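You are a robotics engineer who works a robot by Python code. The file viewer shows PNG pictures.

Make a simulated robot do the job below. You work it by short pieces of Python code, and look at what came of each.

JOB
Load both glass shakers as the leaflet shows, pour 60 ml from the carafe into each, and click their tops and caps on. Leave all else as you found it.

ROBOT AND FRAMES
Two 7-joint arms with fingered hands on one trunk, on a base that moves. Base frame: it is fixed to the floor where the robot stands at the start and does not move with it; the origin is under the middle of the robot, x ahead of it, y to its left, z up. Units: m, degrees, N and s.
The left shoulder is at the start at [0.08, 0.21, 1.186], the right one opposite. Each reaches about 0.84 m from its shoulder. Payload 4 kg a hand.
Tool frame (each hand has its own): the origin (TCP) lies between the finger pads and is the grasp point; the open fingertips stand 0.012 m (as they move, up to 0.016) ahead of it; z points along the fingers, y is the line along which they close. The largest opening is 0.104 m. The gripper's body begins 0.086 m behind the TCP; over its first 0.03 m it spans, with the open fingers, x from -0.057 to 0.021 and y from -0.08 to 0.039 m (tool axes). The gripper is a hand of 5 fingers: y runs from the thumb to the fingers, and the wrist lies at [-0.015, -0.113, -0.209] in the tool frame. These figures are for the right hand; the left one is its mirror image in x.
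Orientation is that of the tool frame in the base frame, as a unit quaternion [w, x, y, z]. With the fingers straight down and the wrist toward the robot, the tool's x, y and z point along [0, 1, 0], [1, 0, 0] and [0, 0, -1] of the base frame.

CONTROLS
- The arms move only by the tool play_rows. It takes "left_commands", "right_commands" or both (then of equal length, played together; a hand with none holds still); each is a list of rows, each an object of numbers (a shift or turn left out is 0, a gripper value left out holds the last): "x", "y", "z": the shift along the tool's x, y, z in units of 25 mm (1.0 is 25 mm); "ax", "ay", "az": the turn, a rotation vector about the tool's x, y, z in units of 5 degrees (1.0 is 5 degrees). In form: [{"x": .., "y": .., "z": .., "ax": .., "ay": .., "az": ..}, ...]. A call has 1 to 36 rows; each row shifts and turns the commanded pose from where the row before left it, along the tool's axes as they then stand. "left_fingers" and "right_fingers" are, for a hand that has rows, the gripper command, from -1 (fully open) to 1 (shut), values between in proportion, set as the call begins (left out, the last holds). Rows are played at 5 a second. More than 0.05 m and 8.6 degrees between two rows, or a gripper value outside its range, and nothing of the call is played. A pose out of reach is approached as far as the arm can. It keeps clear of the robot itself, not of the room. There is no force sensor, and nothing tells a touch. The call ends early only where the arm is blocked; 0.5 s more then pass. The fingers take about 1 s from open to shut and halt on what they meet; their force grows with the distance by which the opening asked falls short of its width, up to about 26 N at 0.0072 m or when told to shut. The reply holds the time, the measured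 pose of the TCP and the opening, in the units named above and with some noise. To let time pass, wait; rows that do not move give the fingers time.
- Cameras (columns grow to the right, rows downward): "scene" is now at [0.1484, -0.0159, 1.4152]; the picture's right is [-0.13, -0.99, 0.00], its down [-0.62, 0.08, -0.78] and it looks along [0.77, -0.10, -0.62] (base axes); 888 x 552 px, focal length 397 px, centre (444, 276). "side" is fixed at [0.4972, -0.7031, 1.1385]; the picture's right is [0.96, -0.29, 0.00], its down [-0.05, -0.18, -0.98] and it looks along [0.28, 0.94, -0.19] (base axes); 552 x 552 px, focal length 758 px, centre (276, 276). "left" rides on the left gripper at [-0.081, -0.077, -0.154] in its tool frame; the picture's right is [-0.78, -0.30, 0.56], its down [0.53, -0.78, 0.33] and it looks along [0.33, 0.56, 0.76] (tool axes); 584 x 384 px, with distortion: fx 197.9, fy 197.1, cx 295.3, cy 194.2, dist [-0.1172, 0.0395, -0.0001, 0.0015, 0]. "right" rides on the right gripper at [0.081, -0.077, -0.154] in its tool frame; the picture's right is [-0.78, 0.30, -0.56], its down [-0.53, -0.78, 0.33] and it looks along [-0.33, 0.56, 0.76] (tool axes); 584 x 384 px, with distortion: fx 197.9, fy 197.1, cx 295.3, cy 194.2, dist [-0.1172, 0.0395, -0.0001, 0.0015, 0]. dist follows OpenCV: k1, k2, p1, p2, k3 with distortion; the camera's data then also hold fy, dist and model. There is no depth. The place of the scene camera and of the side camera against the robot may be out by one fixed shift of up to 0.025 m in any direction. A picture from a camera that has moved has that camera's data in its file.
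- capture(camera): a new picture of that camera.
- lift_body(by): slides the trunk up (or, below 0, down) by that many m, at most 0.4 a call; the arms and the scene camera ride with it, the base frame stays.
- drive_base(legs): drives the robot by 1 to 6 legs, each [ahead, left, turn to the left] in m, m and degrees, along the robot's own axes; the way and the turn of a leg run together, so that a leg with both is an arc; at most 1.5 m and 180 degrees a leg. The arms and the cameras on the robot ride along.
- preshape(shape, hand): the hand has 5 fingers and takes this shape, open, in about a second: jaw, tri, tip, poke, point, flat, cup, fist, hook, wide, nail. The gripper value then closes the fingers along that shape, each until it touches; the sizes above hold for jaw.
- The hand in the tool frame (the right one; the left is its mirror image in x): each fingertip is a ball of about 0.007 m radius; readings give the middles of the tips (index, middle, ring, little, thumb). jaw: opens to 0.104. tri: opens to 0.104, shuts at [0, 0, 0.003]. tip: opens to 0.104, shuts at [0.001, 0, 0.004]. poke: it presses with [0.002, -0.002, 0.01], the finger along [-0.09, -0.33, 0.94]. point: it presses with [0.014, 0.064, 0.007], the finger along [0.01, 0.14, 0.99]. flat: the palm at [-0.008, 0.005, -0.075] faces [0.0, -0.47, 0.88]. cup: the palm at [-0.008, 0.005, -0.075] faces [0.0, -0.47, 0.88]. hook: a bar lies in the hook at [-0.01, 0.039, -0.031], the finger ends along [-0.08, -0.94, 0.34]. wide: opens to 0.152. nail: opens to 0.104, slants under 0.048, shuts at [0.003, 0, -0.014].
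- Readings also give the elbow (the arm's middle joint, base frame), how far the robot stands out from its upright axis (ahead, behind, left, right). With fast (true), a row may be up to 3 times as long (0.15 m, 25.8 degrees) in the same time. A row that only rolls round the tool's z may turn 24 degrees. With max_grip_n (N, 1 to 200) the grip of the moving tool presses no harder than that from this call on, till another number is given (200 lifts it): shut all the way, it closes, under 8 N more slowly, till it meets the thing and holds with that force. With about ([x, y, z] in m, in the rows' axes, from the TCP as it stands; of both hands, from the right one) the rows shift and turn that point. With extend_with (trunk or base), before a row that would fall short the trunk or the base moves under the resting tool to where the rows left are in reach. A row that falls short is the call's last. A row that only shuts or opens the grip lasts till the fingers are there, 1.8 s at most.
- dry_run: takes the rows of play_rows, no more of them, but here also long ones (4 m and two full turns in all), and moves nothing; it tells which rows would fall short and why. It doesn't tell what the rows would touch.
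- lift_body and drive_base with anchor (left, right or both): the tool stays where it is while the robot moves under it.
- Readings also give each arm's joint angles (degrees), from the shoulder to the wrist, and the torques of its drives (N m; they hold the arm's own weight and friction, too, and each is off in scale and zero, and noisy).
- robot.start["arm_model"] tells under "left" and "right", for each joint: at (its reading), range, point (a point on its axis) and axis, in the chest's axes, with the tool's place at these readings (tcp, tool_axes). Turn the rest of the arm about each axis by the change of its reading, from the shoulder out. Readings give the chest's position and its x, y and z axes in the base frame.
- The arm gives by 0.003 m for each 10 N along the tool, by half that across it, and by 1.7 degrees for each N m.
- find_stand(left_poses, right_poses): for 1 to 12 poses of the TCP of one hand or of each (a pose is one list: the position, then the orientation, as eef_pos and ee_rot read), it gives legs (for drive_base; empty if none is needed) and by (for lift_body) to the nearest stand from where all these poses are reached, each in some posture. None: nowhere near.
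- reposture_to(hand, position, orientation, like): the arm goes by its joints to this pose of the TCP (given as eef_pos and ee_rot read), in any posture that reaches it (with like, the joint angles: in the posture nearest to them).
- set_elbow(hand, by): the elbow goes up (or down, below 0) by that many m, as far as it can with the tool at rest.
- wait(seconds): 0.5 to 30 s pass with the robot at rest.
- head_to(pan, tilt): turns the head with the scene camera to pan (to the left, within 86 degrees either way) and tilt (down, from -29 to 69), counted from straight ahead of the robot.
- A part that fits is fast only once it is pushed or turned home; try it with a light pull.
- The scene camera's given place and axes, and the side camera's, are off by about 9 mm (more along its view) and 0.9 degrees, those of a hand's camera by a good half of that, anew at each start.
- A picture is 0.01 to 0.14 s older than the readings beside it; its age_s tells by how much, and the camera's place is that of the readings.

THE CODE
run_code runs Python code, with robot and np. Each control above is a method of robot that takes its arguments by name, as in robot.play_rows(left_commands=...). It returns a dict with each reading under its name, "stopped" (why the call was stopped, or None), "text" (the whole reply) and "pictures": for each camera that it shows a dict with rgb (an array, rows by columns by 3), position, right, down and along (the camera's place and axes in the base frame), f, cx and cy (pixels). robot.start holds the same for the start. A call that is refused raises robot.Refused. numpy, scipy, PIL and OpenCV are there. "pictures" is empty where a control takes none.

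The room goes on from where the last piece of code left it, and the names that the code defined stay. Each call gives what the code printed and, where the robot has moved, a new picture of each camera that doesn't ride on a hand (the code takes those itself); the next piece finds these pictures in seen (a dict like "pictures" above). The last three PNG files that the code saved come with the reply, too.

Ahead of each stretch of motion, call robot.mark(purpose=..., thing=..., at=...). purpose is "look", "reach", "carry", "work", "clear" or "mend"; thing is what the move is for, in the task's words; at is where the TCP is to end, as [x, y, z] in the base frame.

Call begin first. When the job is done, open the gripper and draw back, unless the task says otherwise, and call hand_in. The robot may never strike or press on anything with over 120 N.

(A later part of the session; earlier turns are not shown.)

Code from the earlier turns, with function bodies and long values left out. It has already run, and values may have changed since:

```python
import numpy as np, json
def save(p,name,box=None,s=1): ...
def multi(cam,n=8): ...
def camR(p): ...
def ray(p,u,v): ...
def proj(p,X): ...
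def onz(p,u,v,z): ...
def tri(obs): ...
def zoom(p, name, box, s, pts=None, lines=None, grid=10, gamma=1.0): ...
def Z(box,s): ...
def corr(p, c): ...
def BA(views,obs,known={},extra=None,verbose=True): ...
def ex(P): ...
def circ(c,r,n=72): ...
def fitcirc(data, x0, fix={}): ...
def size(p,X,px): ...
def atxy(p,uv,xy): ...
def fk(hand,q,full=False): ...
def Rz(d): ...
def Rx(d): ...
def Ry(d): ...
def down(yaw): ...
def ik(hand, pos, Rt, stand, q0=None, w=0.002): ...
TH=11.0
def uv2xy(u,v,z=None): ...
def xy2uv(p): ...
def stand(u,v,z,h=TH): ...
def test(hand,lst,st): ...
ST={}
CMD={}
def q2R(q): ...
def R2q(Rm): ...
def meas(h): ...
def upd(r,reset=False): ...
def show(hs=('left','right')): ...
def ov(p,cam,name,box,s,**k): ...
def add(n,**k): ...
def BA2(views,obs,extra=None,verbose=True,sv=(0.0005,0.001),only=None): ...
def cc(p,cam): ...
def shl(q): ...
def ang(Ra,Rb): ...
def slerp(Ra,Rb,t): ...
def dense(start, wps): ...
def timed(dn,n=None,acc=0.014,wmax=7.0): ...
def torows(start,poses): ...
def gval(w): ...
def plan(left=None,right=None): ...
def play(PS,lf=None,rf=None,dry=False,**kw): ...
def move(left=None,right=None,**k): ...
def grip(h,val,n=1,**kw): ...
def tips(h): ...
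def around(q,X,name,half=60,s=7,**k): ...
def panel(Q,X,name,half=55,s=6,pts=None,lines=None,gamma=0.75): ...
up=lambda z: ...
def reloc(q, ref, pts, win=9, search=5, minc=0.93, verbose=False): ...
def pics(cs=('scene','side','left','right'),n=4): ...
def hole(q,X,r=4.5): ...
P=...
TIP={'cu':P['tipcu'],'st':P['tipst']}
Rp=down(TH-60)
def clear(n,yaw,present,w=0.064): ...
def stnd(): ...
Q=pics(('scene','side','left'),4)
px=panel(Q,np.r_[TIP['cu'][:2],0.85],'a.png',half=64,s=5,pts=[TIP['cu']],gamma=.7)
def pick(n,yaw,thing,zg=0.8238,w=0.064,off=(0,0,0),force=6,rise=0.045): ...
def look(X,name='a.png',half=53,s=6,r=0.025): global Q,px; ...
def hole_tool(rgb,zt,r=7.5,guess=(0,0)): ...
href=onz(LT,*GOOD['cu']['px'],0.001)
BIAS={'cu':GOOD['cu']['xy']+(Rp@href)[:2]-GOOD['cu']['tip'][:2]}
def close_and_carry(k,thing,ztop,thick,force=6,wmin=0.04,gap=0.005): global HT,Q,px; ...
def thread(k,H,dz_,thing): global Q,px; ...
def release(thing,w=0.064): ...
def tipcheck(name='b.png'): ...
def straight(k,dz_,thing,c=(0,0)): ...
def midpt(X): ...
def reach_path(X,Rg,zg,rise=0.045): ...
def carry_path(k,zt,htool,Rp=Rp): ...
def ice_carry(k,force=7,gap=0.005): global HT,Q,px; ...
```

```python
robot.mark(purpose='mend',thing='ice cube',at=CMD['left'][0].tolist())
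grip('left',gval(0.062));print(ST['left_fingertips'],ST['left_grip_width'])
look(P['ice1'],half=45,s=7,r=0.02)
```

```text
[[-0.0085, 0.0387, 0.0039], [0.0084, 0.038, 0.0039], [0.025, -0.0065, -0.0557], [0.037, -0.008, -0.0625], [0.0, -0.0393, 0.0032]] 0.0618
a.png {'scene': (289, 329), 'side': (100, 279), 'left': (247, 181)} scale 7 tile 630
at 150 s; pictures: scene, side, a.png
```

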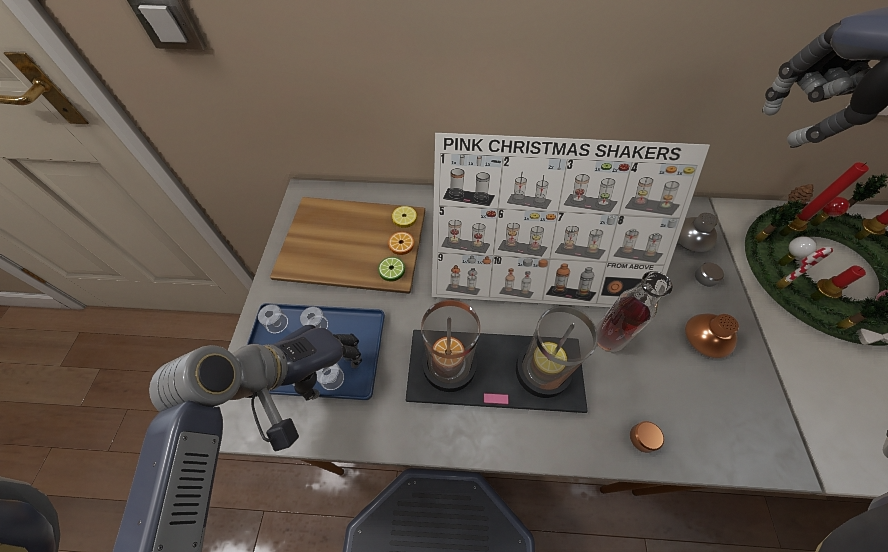

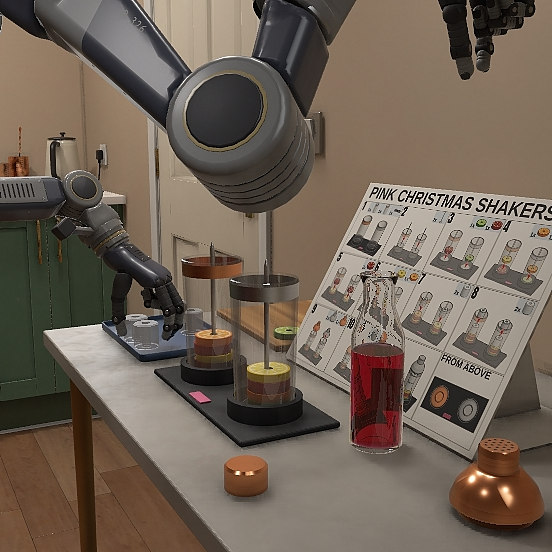

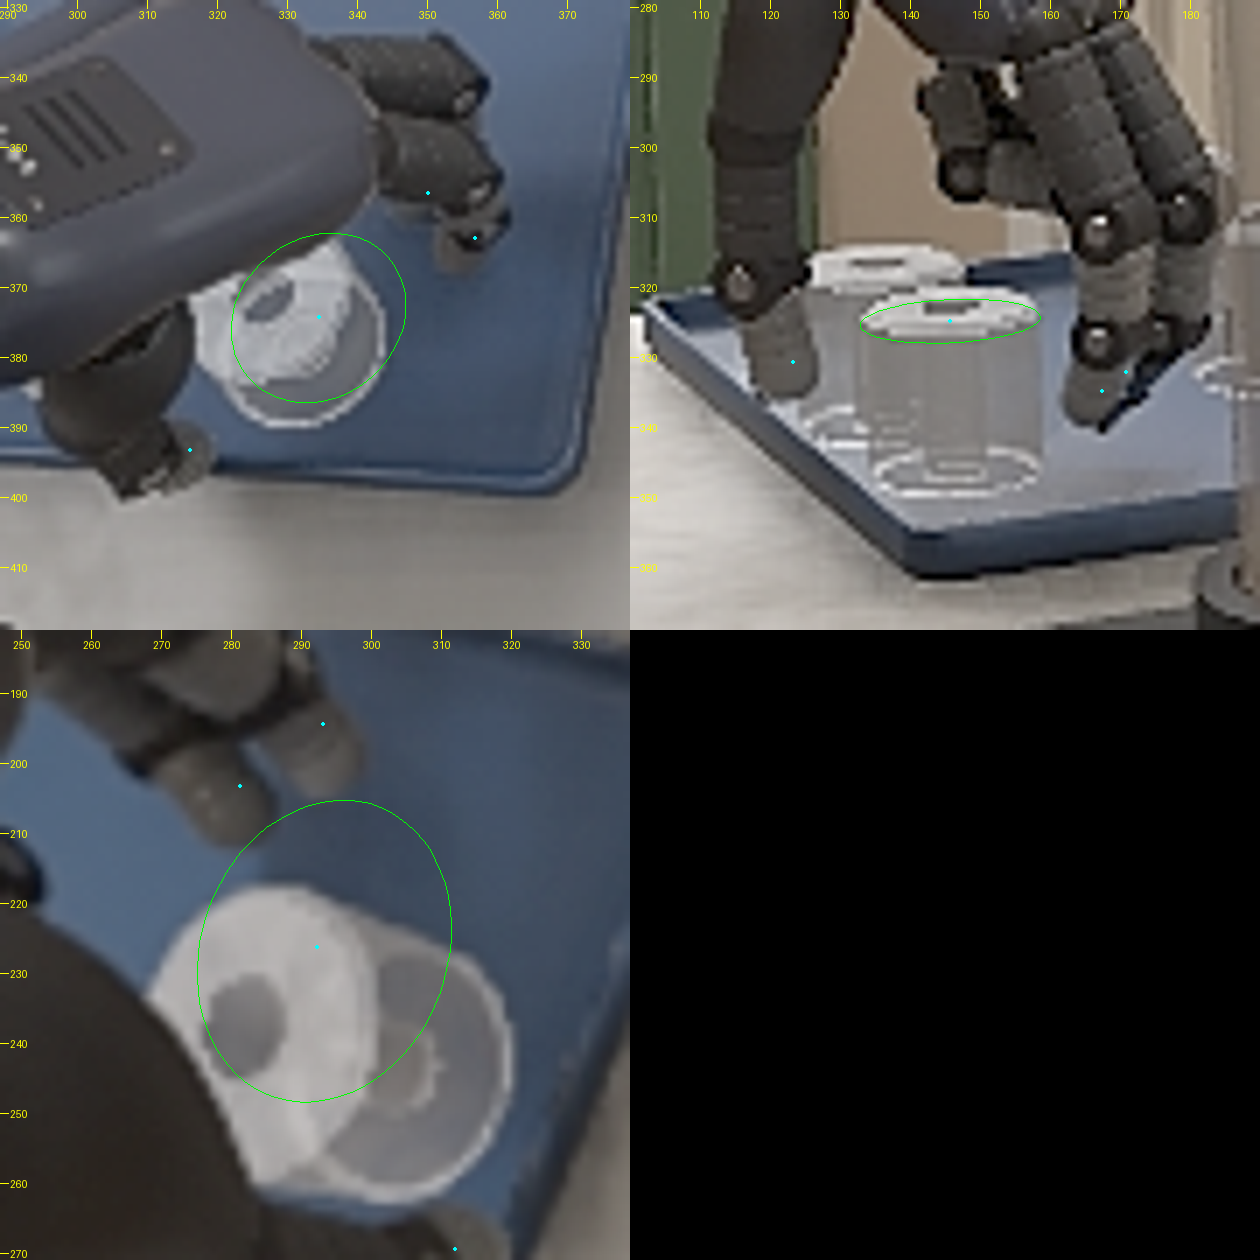

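```python
p,Rm=CMD['left']
Xi,e=tri([px('scene',462,250),px('side',1093,388),px('left',317,748)]);print('index',Rm.T@(Xi-p),e)
Xm=onz(Q['left'],*px('left',228,800)[1:],Xi[2]);Xi2=onz(Q['left'],*px('left',317,748)[1:],Xi[2]);print('mid',Rm.T@(Xm-p),Rm.T@(Xi2-p))
Xt,e=tri([px('scene',184,454),px('side',787,365)]);print('thumb',Rm.T@(Xt-p),e)
Hc,e=tri([px('scene',268,297),px('side',952,306),px('left',243,1027)]);print('ice',Hc,Rm.T@(Hc-p),e, 'was',Rm.T@(P['ice1']-p))
```

```text
index [-0.0054  0.035   0.0021] [0.0014 0.0007 0.001 ]
mid [0.013  0.0368 0.0021] [-0.0043  0.0353  0.0021]
thumb [ 0.0025 -0.0411  0.0028] [0.0001 0.0001]
ice [0.6312 0.4839 0.8426] [ 0.013  -0.0049 -0.0106] [0.0009 0.0002 0.001 ] was [ 0.      0.     -0.0103]
at 150 s; pictures: none, as the robot has not moved
```

```python
NEUT=np.array([0.0035,-0.003,0])
t=np.r_[(Hc-Rm@NEUT)[:2],0.831]
move(left=[(t,Rm,0.01)])
grip('left',gval(0.035),max_grip_n=6);print(ST['left_fingertips'],ST['left_grip_width'])
look(Hc,half=45,s=7,r=0.02)
```

```text
[[-0.0093, 0.0252, 0.0034], [0.0085, 0.0251, 0.0041], [0.0248, -0.0072, -0.055], [0.0368, -0.0079, -0.0616], [0.0003, -0.0259, 0.0032]] 0.0347
a.png {'scene': (282, 325), 'side': (100, 277), 'left': (242, 185)} scale 7 tile 630
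at 152 s; pictures: scene, side, a.png
```

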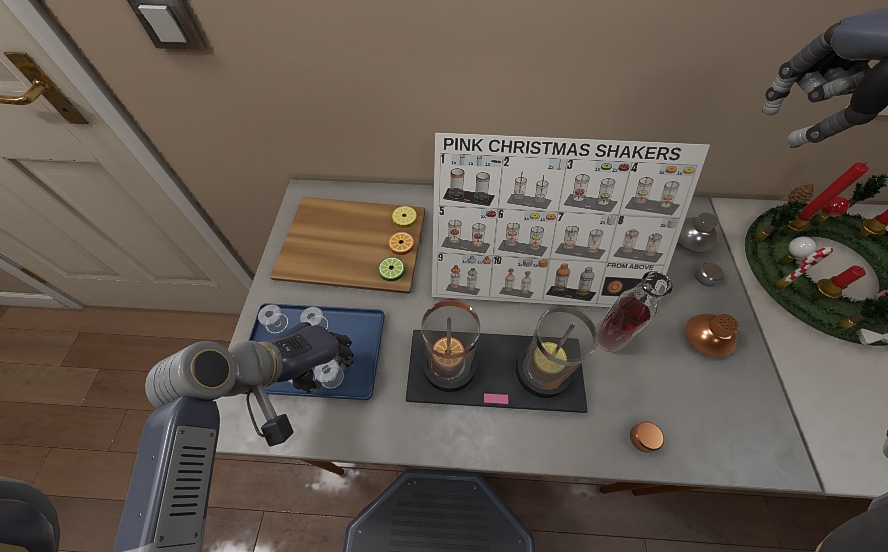

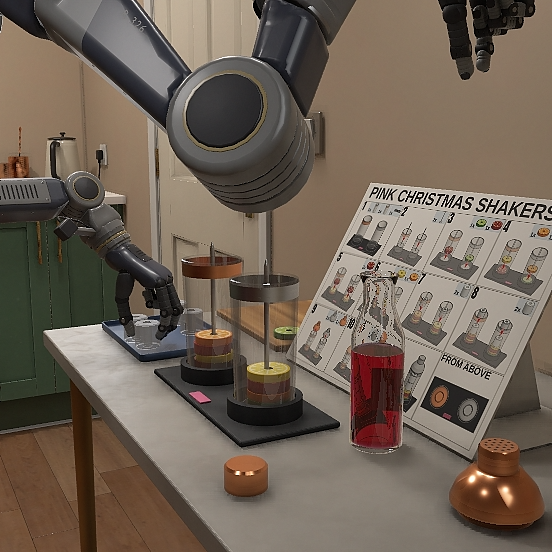

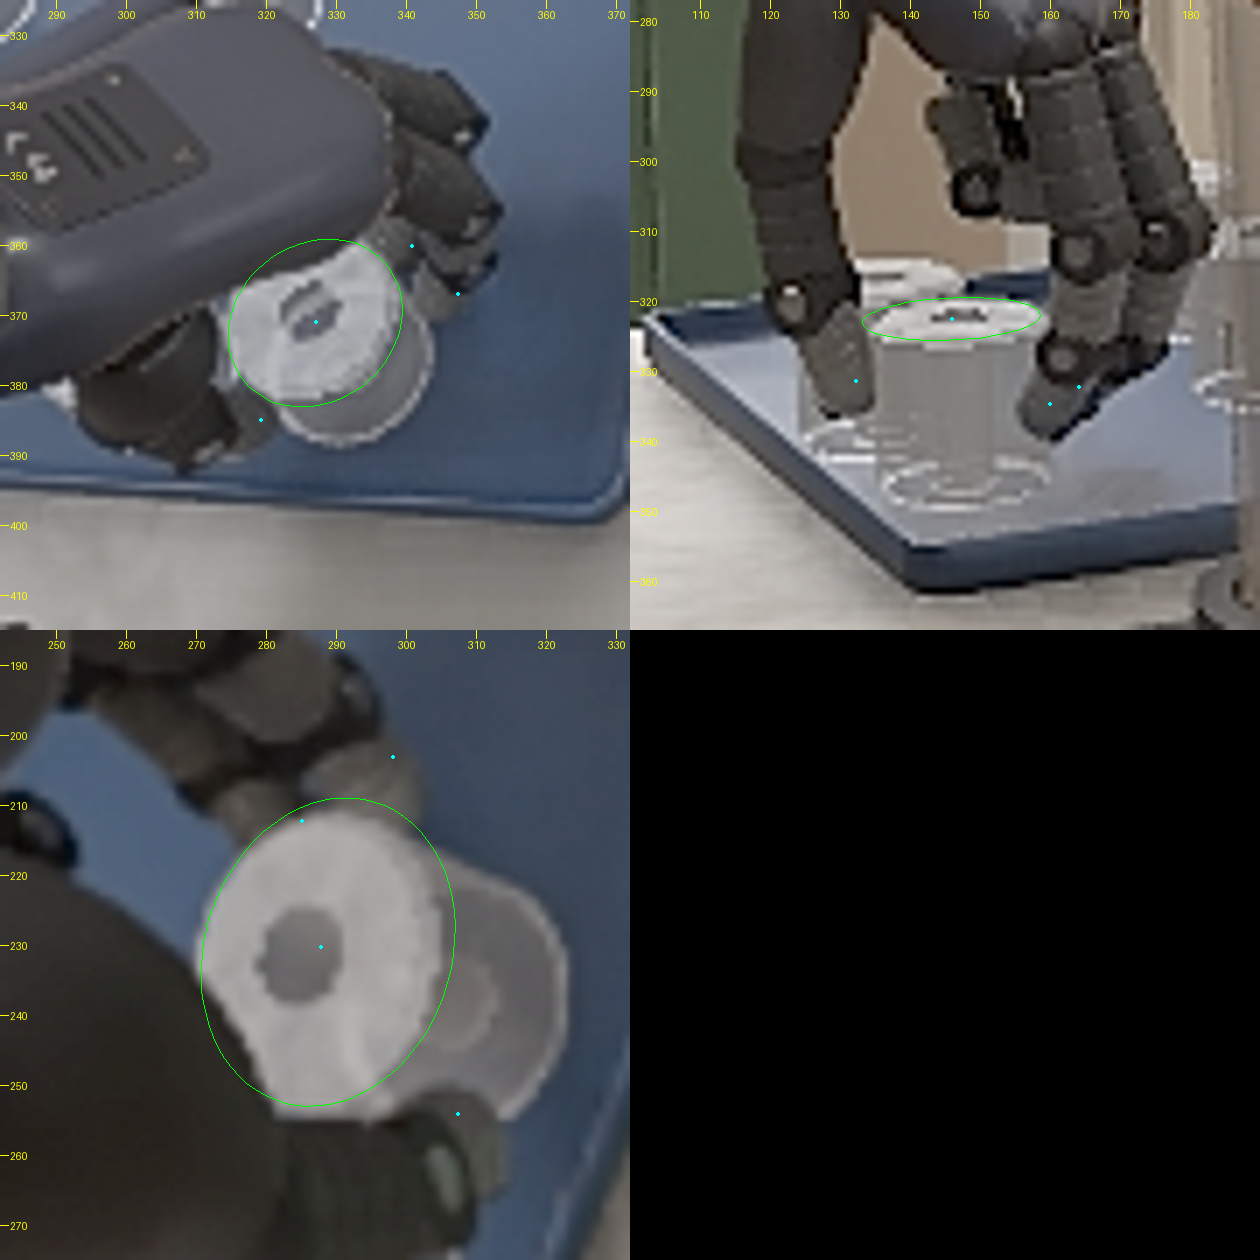

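```python
grip('left',gval(0.031),max_grip_n=6);print(ST['left_fingertips'],ST['left_grip_width'])
def circum(t):
    a=np.array(t)[[0,1,4],:2];M=2*(a[1:]-a[0]);b=(a[1:]**2).sum(1)-(a[0]**2).sum();c=np.linalg.solve(M,b);return c,np.linalg.norm(a[0]-c)
print(circum(ST['left_fingertips']))
look(Hc,half=38,s=6,r=0.02)
```

```text
[[-0.009, 0.0212, 0.0038], [0.009, 0.0241, 0.0036], [0.0238, -0.0068, -0.0606], [0.0357, -0.0078, -0.0661], [-0.0008, -0.0242, 0.0029]] 0.0326
(array([0.0036, 0.    ]), np.float64(0.02464651400414147))
a.png {'scene': (289, 332), 'side': (107, 284), 'left': (249, 192)} scale 6 tile 456
at 153 s; pictures: scene, side, a.png
```

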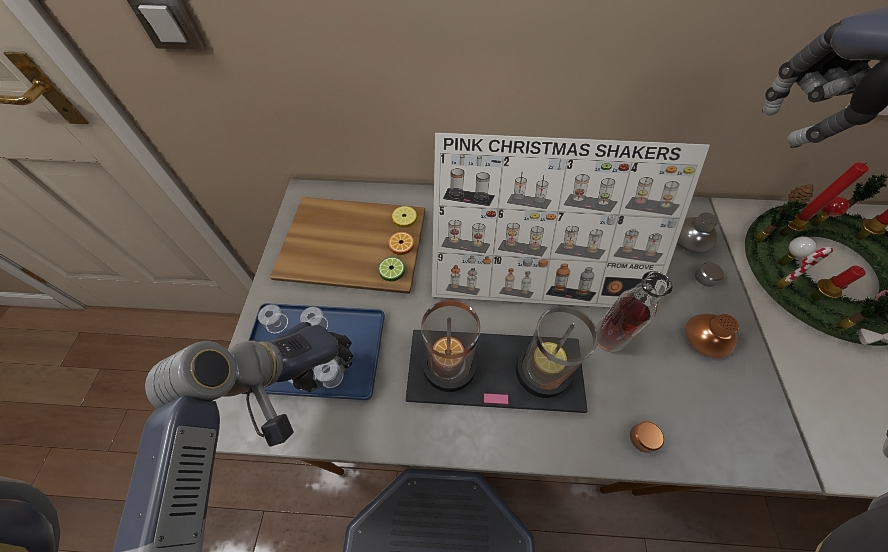

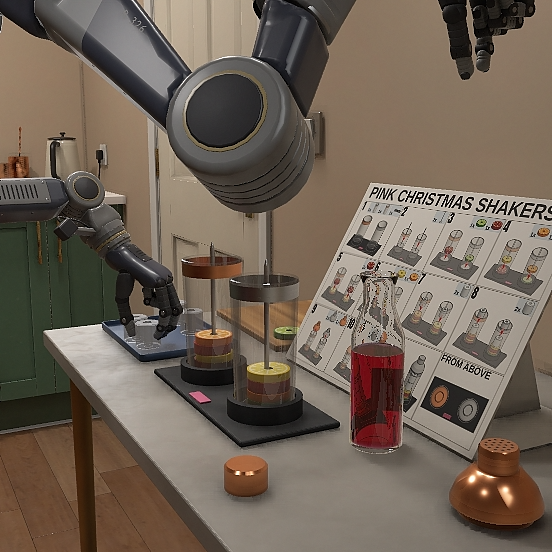

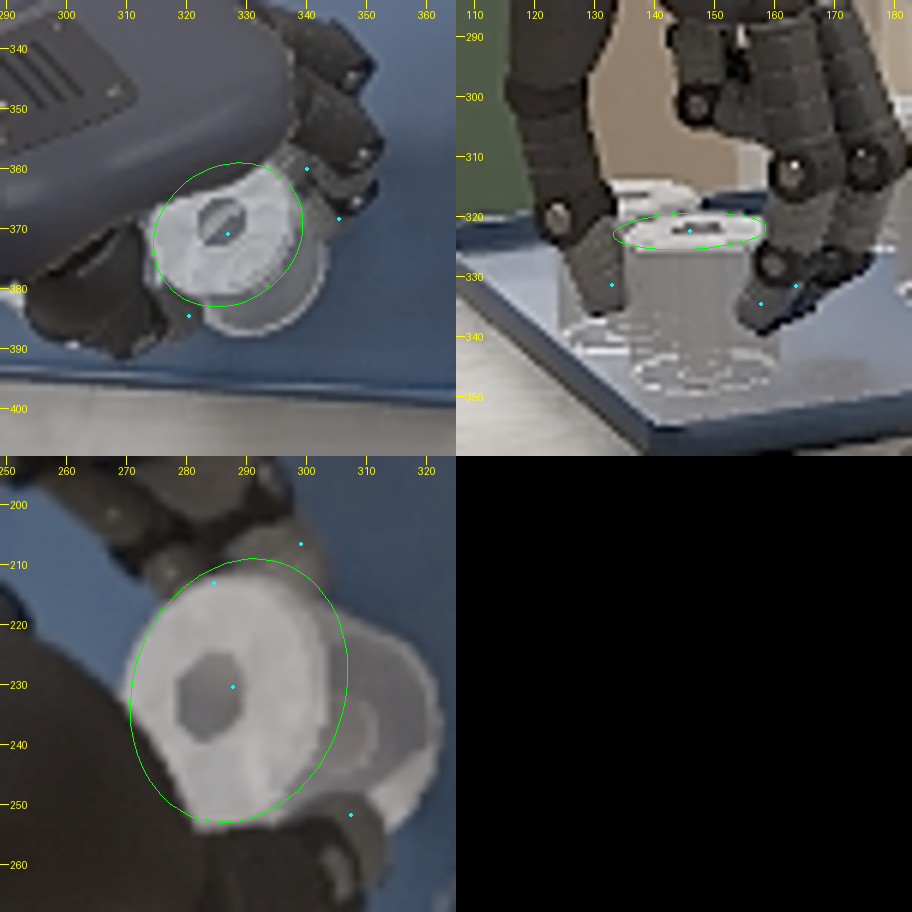

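```python
robot.mark(purpose='carry',thing='ice cube',at=np.r_[TIP['cu'][:2],0.993].tolist())
p,Rm=CMD['left'];ztI=p[2]-0.8423
h0,uv0=hole_tool(multi('left',3)['rgb'],ztI,r=10,guess=(0.005,-0.002))
move(left=[(p+up(0.02),Rm,0.01)]);print(ST['left_fingertips'],ST['left_grip_width'],circum(ST['left_fingertips']))
h1,uv1=hole_tool(multi('left',3)['rgb'],ztI,r=10,guess=(0.005,-0.002));print(h0,uv0,h1,uv1)
look(Hc+up(0.02),half=38,s=6,r=0.02)
```

```text
[[-0.0079, 0.0221, 0.0039], [0.0084, 0.0242, 0.0037], [0.025, -0.0044, -0.0646], [0.037, -0.0054, -0.0694], [0.0006, -0.0239, 0.0035]] 0.032 (array([0.0032, 0.0004]), np.float64(0.024400516824141735))
[ 0.0067 -0.0012 -0.0113] (np.float64(283.80894444155706), np.float64(232.79138818148743)) [ 0.007  -0.0013 -0.0113] (np.float64(283.66498740554147), np.float64(232.99846067730192))
a.png {'scene': (285, 328), 'side': (107, 272), 'left': (250, 191)} scale 6 tile 456
at 154 s; pictures: scene, side, a.png
```

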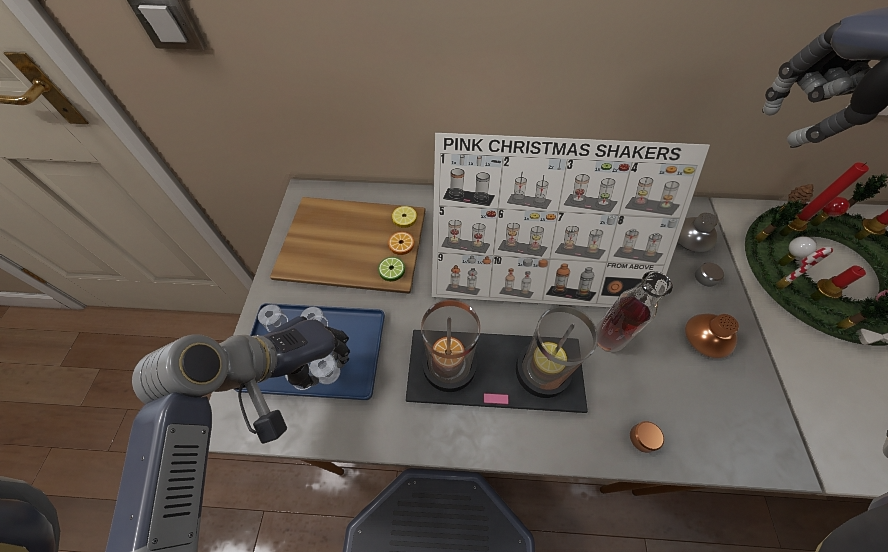

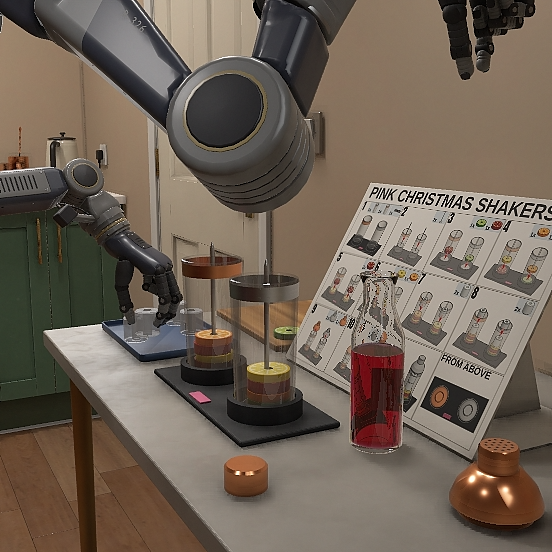

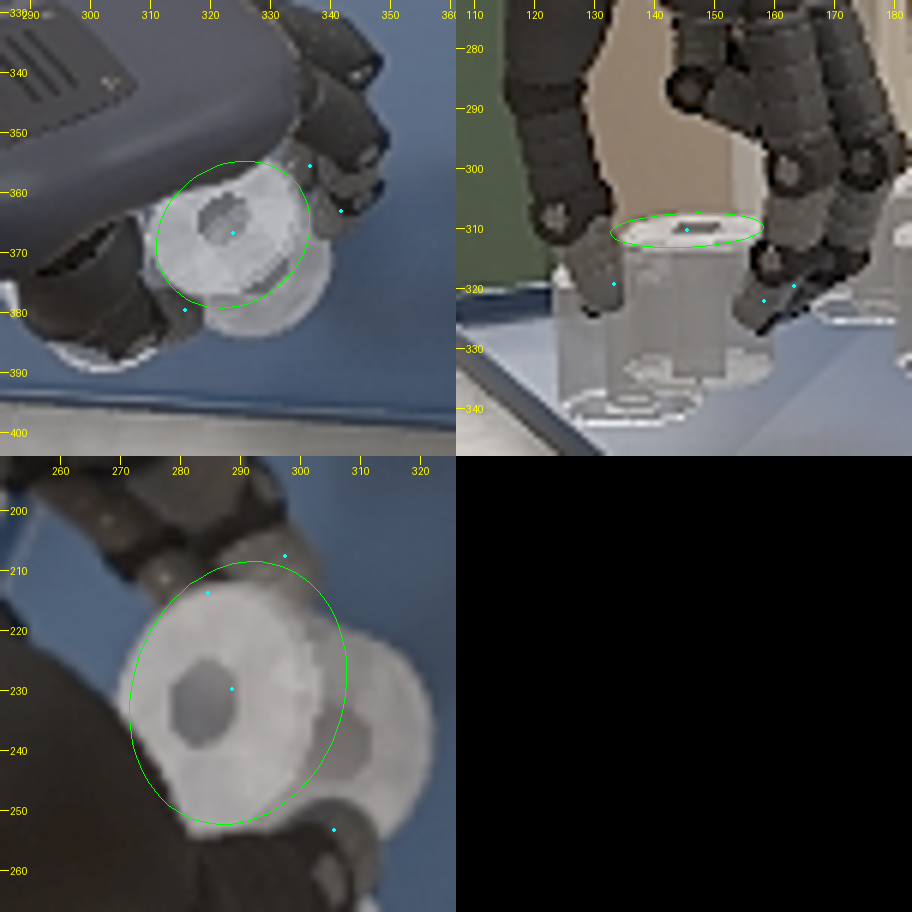

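```python
def ice_go(k,zt,gap=0.005):
    global Q,px,HT
    thick=0.039
    HT,uv=hole_tool(multi('left',3)['rgb'],zt,r=10,guess=(0.004,-0.002));print('hole in tool',HT,uv)
    if np.linalg.norm(HT[:2]-[0.003,-0.002])>0.0065:raise RuntimeError('odd hole')
    hl=HT-np.r_[(Rp.T@np.r_[BIAS[k],0])[:2],0]
    W=carry_path(k,TIP[k][2]+gap+thick+zt,hl)
    r=robot.dry_run(left_commands=torows(CMD['left'],plan(left=W)['left']))
    if 'every row is in reach' not in r['text']:print(r['text']);raise RuntimeError('reach')
    robot.mark(purpose='carry',thing='ice cube',at=np.r_[TIP[k][:2],0.993].tolist())
    move(left=W);show(['left'])
    Q=pics(('scene','side','left'),4);top=TIP[k]+up(gap+thick)
    px=panel(Q,TIP[k]+up(0.022),'a.png',half=42,s=7,pts=[TIP[k]],lines=[circ(top,0.02),circ(top,0.006),circ(top-up(thick),0.02)],gamma=.8)
ice_go('cu',ztI)
```

```text
hole in tool [ 0.007  -0.0014 -0.0113] (np.float64(283.6738577170991), np.float64(233.02270294698283))
left pos [0.7014 0.2938 1.0278] uv [0.7446 0.1546] err mm [0.2 1.7 0.6] deg [-0.04  0.11  0.11] w 0.0294 
   q [-6.7, 17.6, -21.8, 121.2, 25.1, -102.6, -17.6] elbow [0.543 0.37 ] 1.0052
t 157.8 base [0.3565, 0.2347, 11.4] chest [0.3565, 0.2312, 1.2953]
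a.png {'scene': (406, 267), 'side': (169, 183), 'left': (258, 195)} scale 7 tile 588
at 158 s; pictures: scene, side, a.png
```

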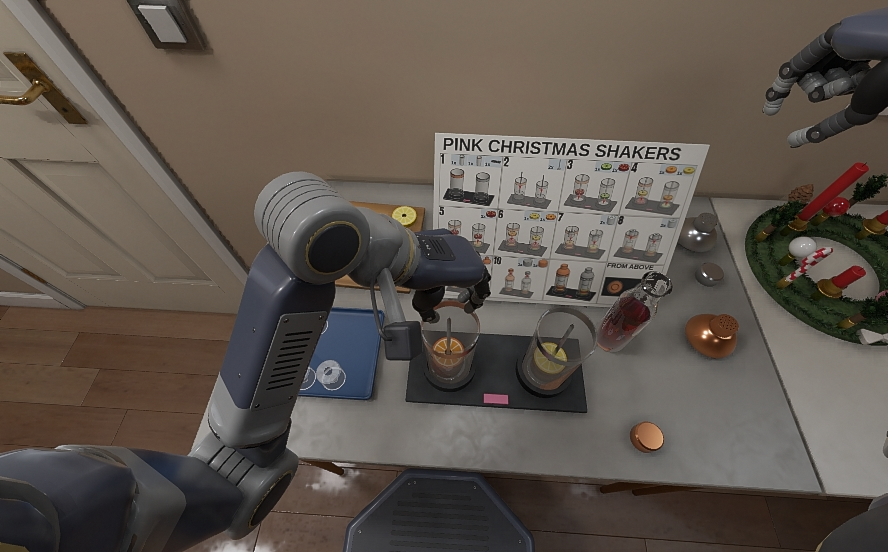

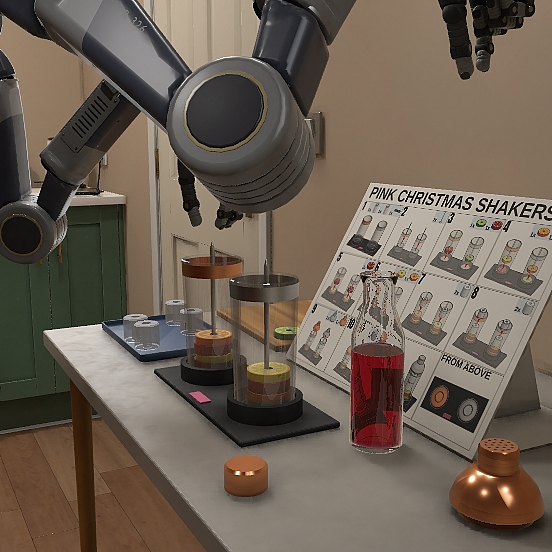

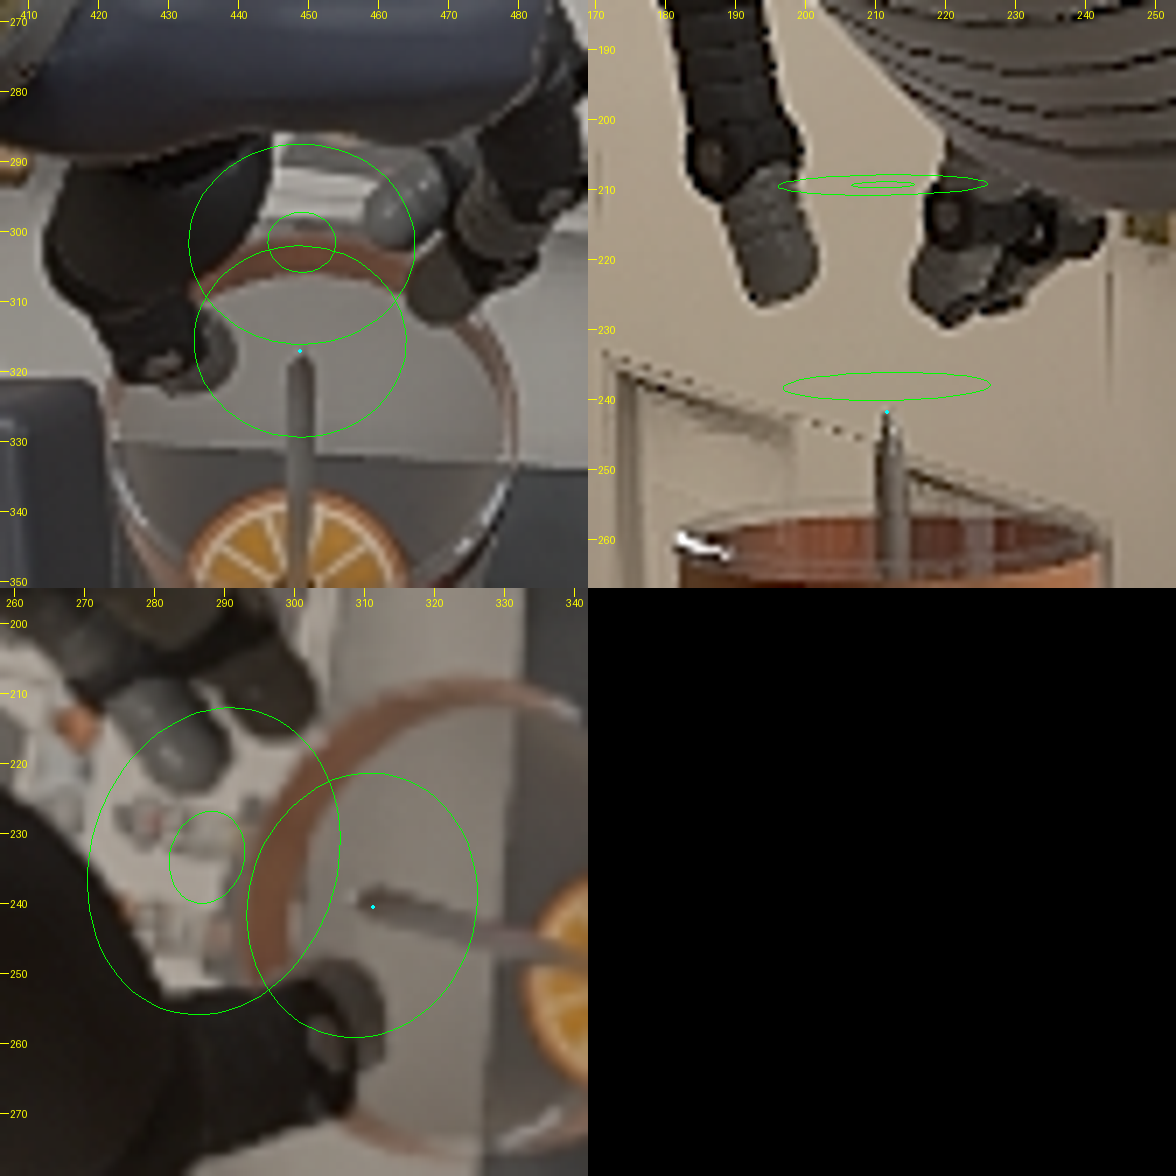

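```python
Q=pics(('scene','side','left'),6)
px=panel({k:Q[k] for k in('scene','side')},Hc,'a.png',half=38,s=8,pts=[Hc,P['ice2'],P['ice4']],lines=[circ(Hc,0.02),circ(P['ice2'],0.02)],gamma=.9)
```

```text
a.png {'scene': (288, 333), 'side': (107, 284)} scale 8 tile 608
at 158 s; pictures: a.png
```

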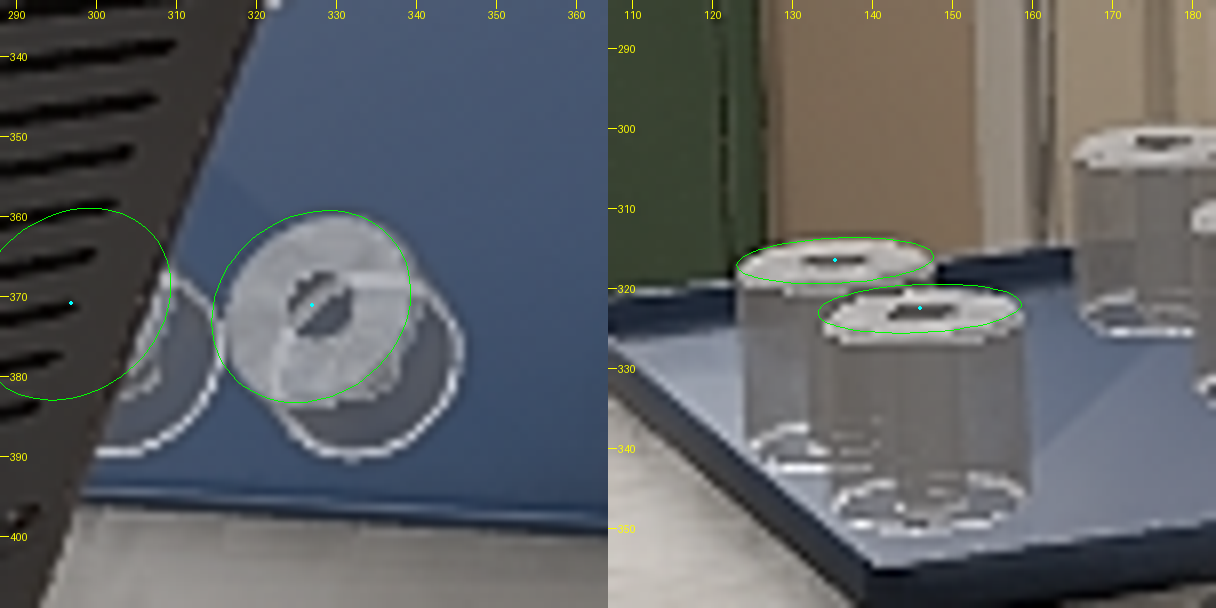

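```python
P['ice1'],e=tri([px('scene',321,304),px('side',922,311)]);print(P['ice1'],e)
robot.mark(purpose='mend',thing='ice cube',at=P['ice1'].tolist())
upd(robot.preshape(shape='jaw',hand='left'))
def pick(n,yaw,thing,zg=0.8238,w=0.064,off=(0,0,0),rise=0.045,purpose='reach'):
    Rg=down(TH+yaw);X=P[n]+Rg@np.array(off,float)
    W=reach_path(X,Rg,zg,rise)
    if rise==0:W=W[1:]
    r=robot.dry_run(left_commands=torows(CMD['left'],plan(left=W)['left']))
    if 'every row is in reach' not in r['text']:print(r['text']);raise RuntimeError('reach')
    robot.mark(purpose=purpose,thing=thing,at=[float(X[0]),float(X[1]),zg])
    move(left=W,lf=gval(w));show(['left'])
pick('ice1',-30,'ice cube',zg=0.831,w=0.060,off=(-0.0065,0.003,0),rise=0,purpose='mend');print(ST['left_fingertips'])
look(P['ice1'],half=45,s=7,r=0.02)
```

```text
[0.6317 0.4821 0.8425] [0.0002 0.0002]
left pos [0.6332 0.4754 0.8313] uv [0.7123 0.3458] err mm [0.8 0.4 0.3] deg [ 0.19  0.13 -0.22] w 0.0602 
   q [16.8, -24.6, -0.1, 112.6, 29.3, -64.2, -54.8] elbow [0.334 0.327] 1.0297
t 162.0 base [0.3565, 0.2347, 11.4] chest [0.357, 0.2301, 1.2955]
[[-0.0063, 0.0368, 0.0038], [0.011, 0.0374, 0.003], [0.0282, 0.0373, -0.0003], [0.0431, 0.0402, -0.0121], [-0.0001, -0.0381, 0.0029]]
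a.png {'scene': (283, 325), 'side': (101, 277), 'left': (240, 189)} scale 7 tile 630
at 162 s; pictures: scene, side, a.png
```

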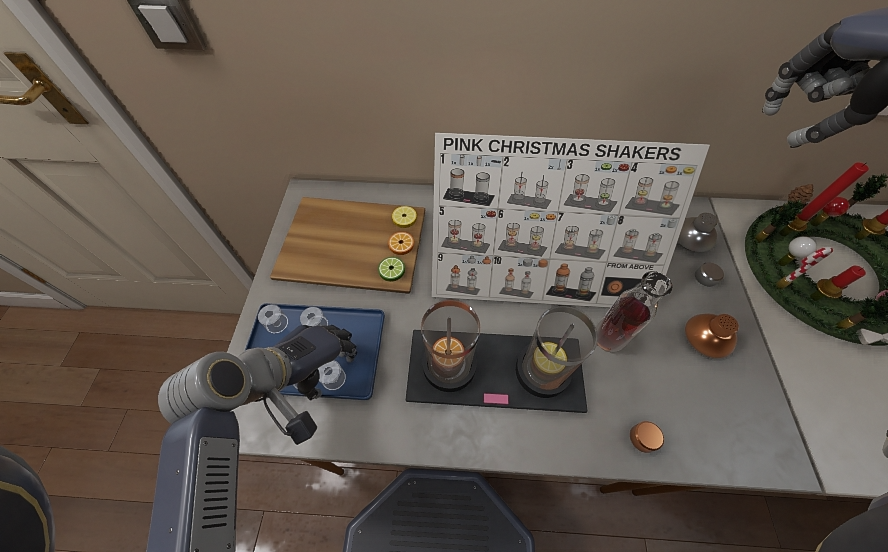

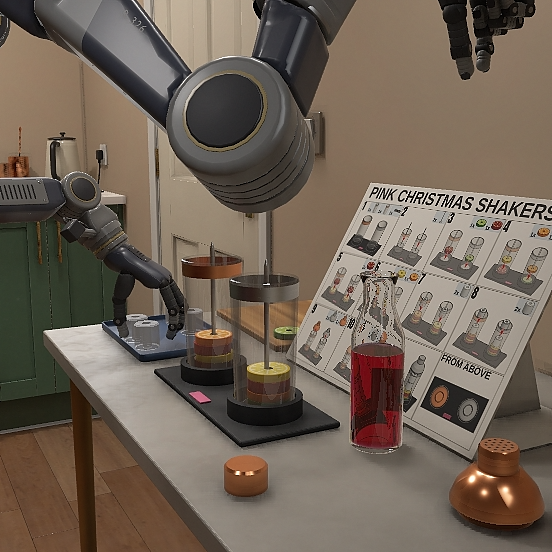

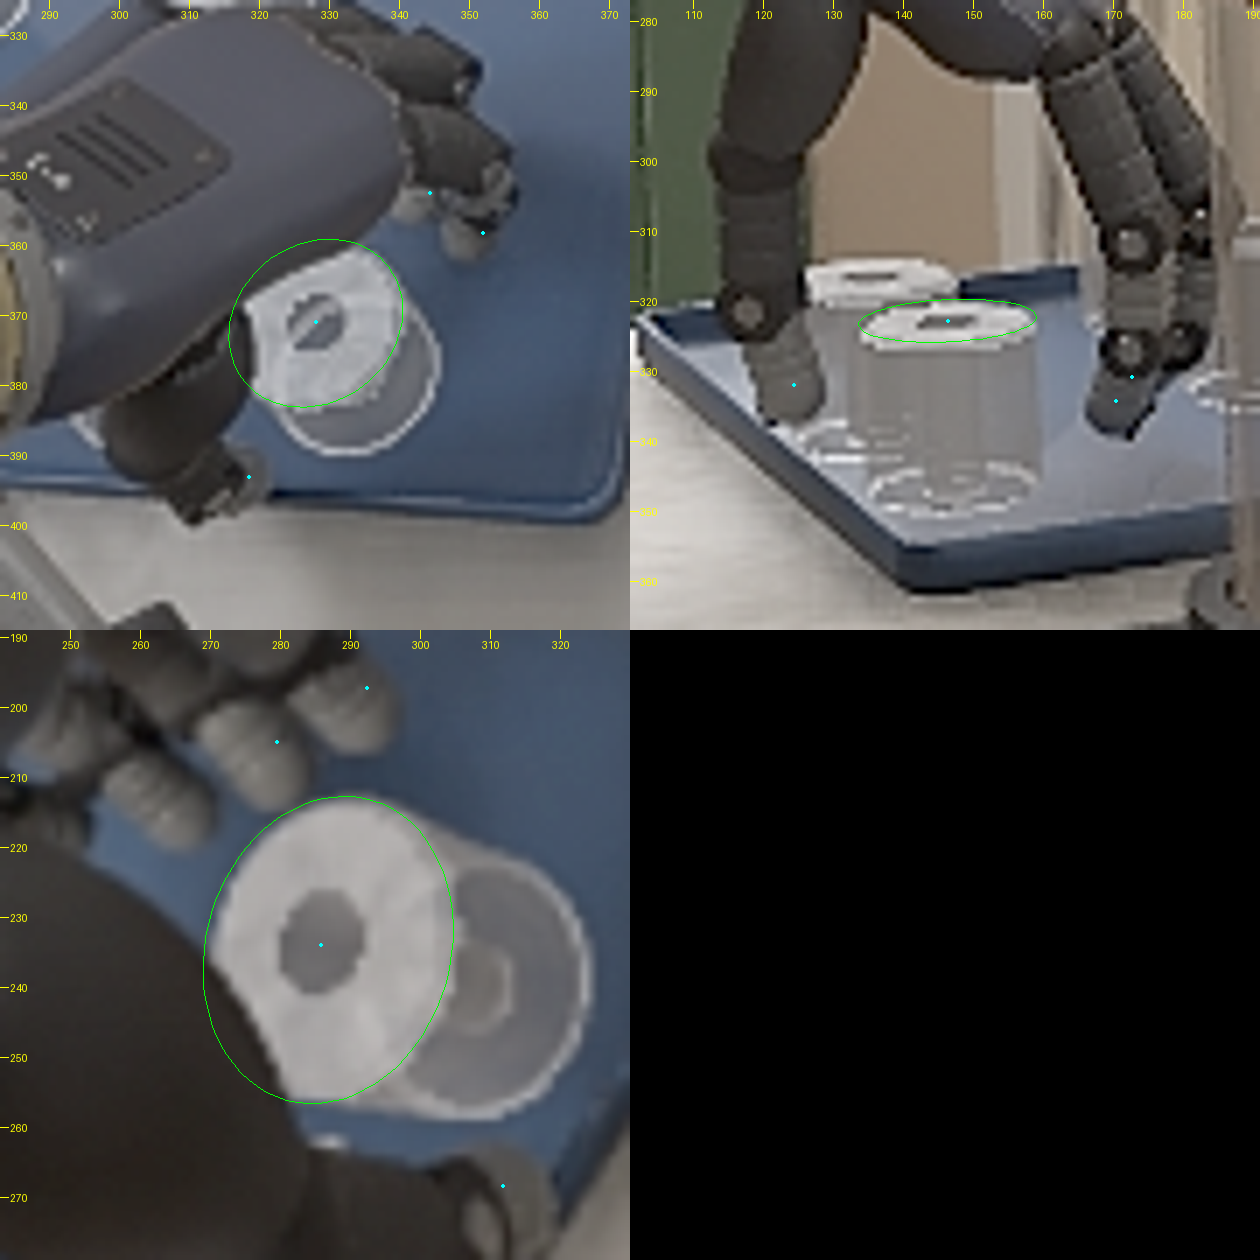

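```python
grip('left',1.0,max_grip_n=10);print(ST['left_fingertips'],ST['left_grip_width'],circum(ST['left_fingertips']))
look(P['ice1'],half=45,s=7,r=0.02)
```

```text
[[-0.006, 0.023, 0.0034], [0.0118, 0.0182, 0.0045], [0.0277, 0.0164, -0.0001], [0.0429, 0.0166, -0.0117], [-0.0003, -0.0264, 0.0028]] 0.0306 (array([-0.0031, -0.0017]), np.float64(0.024863908369666562))
a.png {'scene': (283, 325), 'side': (101, 277), 'left': (240, 188)} scale 7 tile 630
at 164 s; pictures: scene, side, a.png
```

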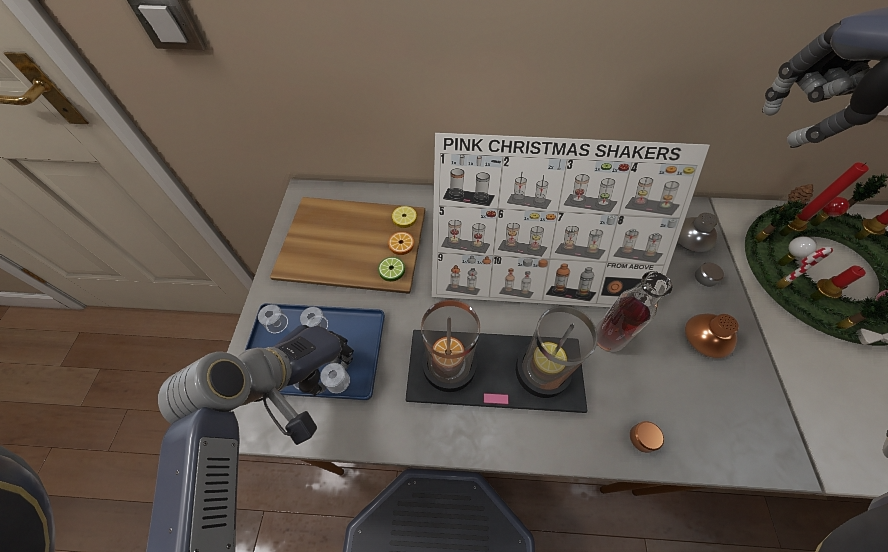

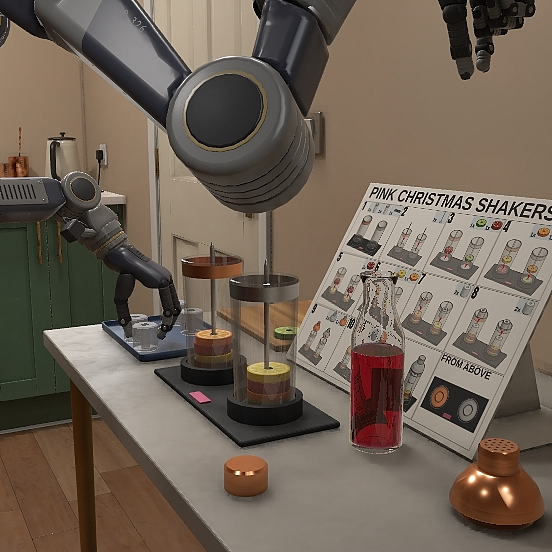

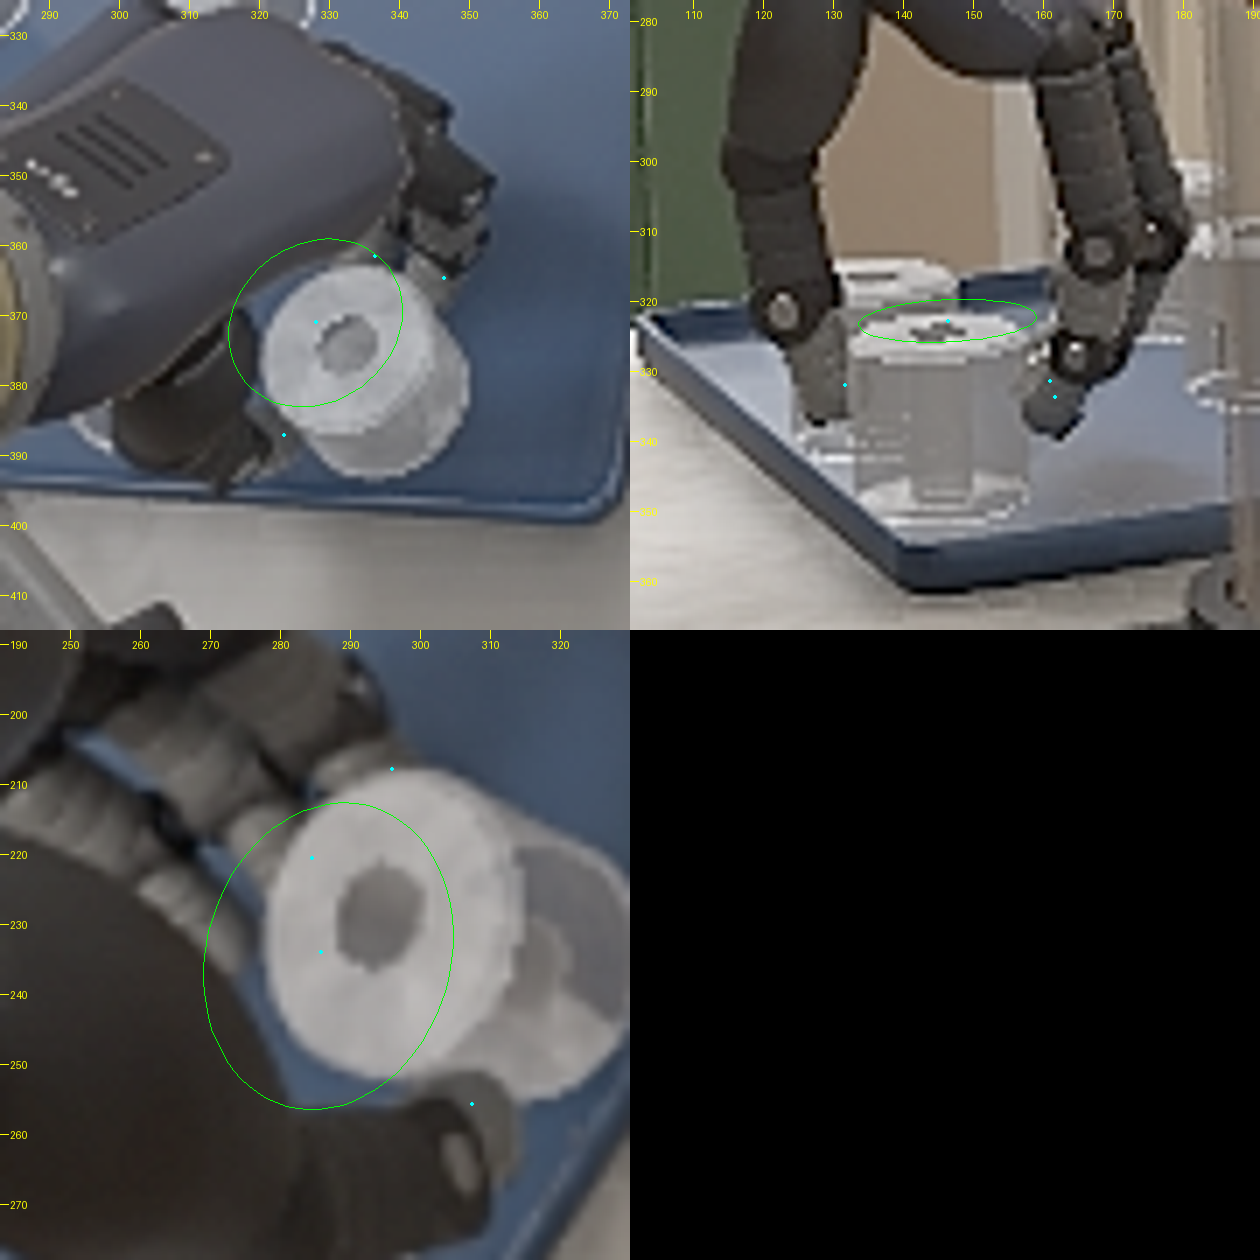

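```python
robot.mark(purpose='carry',thing='ice cube',at=np.r_[TIP['cu'][:2],0.993].tolist())
p,Rm=CMD['left'];ztI=p[2]-0.8423
h0,uv0=hole_tool(multi('left',3)['rgb'],ztI,r=10,guess=(-0.002,-0.002))
move(left=[(p+up(0.025),Rm,0.015)]);print(ST['left_fingertips'],ST['left_grip_width'],circum(ST['left_fingertips']))
h1,uv1=hole_tool(multi('left',3)['rgb'],ztI,r=10,guess=(-0.002,-0.002));print(h0,uv0,h1,uv1)
look(P['ice1']+up(0.025),half=38,s=6,r=0.02)
```

```text
[[-0.0056, 0.0128, 0.0043], [0.011, 0.0074, 0.0041], [0.0272, 0.0052, 0.0015], [0.0415, 0.0074, -0.0117], [0.0008, -0.0133, 0.0033]] 0.0068 (array([-0.0005,  0.0002]), np.float64(0.013575818073843095))
[-0.0041 -0.0036 -0.0113] (np.float64(293.7815211075715), np.float64(229.47217046342493)) [ 0.0019  0.0101 -0.0113] (np.float64(284.443736730361), np.float64(219.74625501297476))
a.png {'scene': (286, 327), 'side': (107, 269), 'left': (248, 195)} scale 6 tile 456
at 165 s; pictures: scene, side, a.png
```

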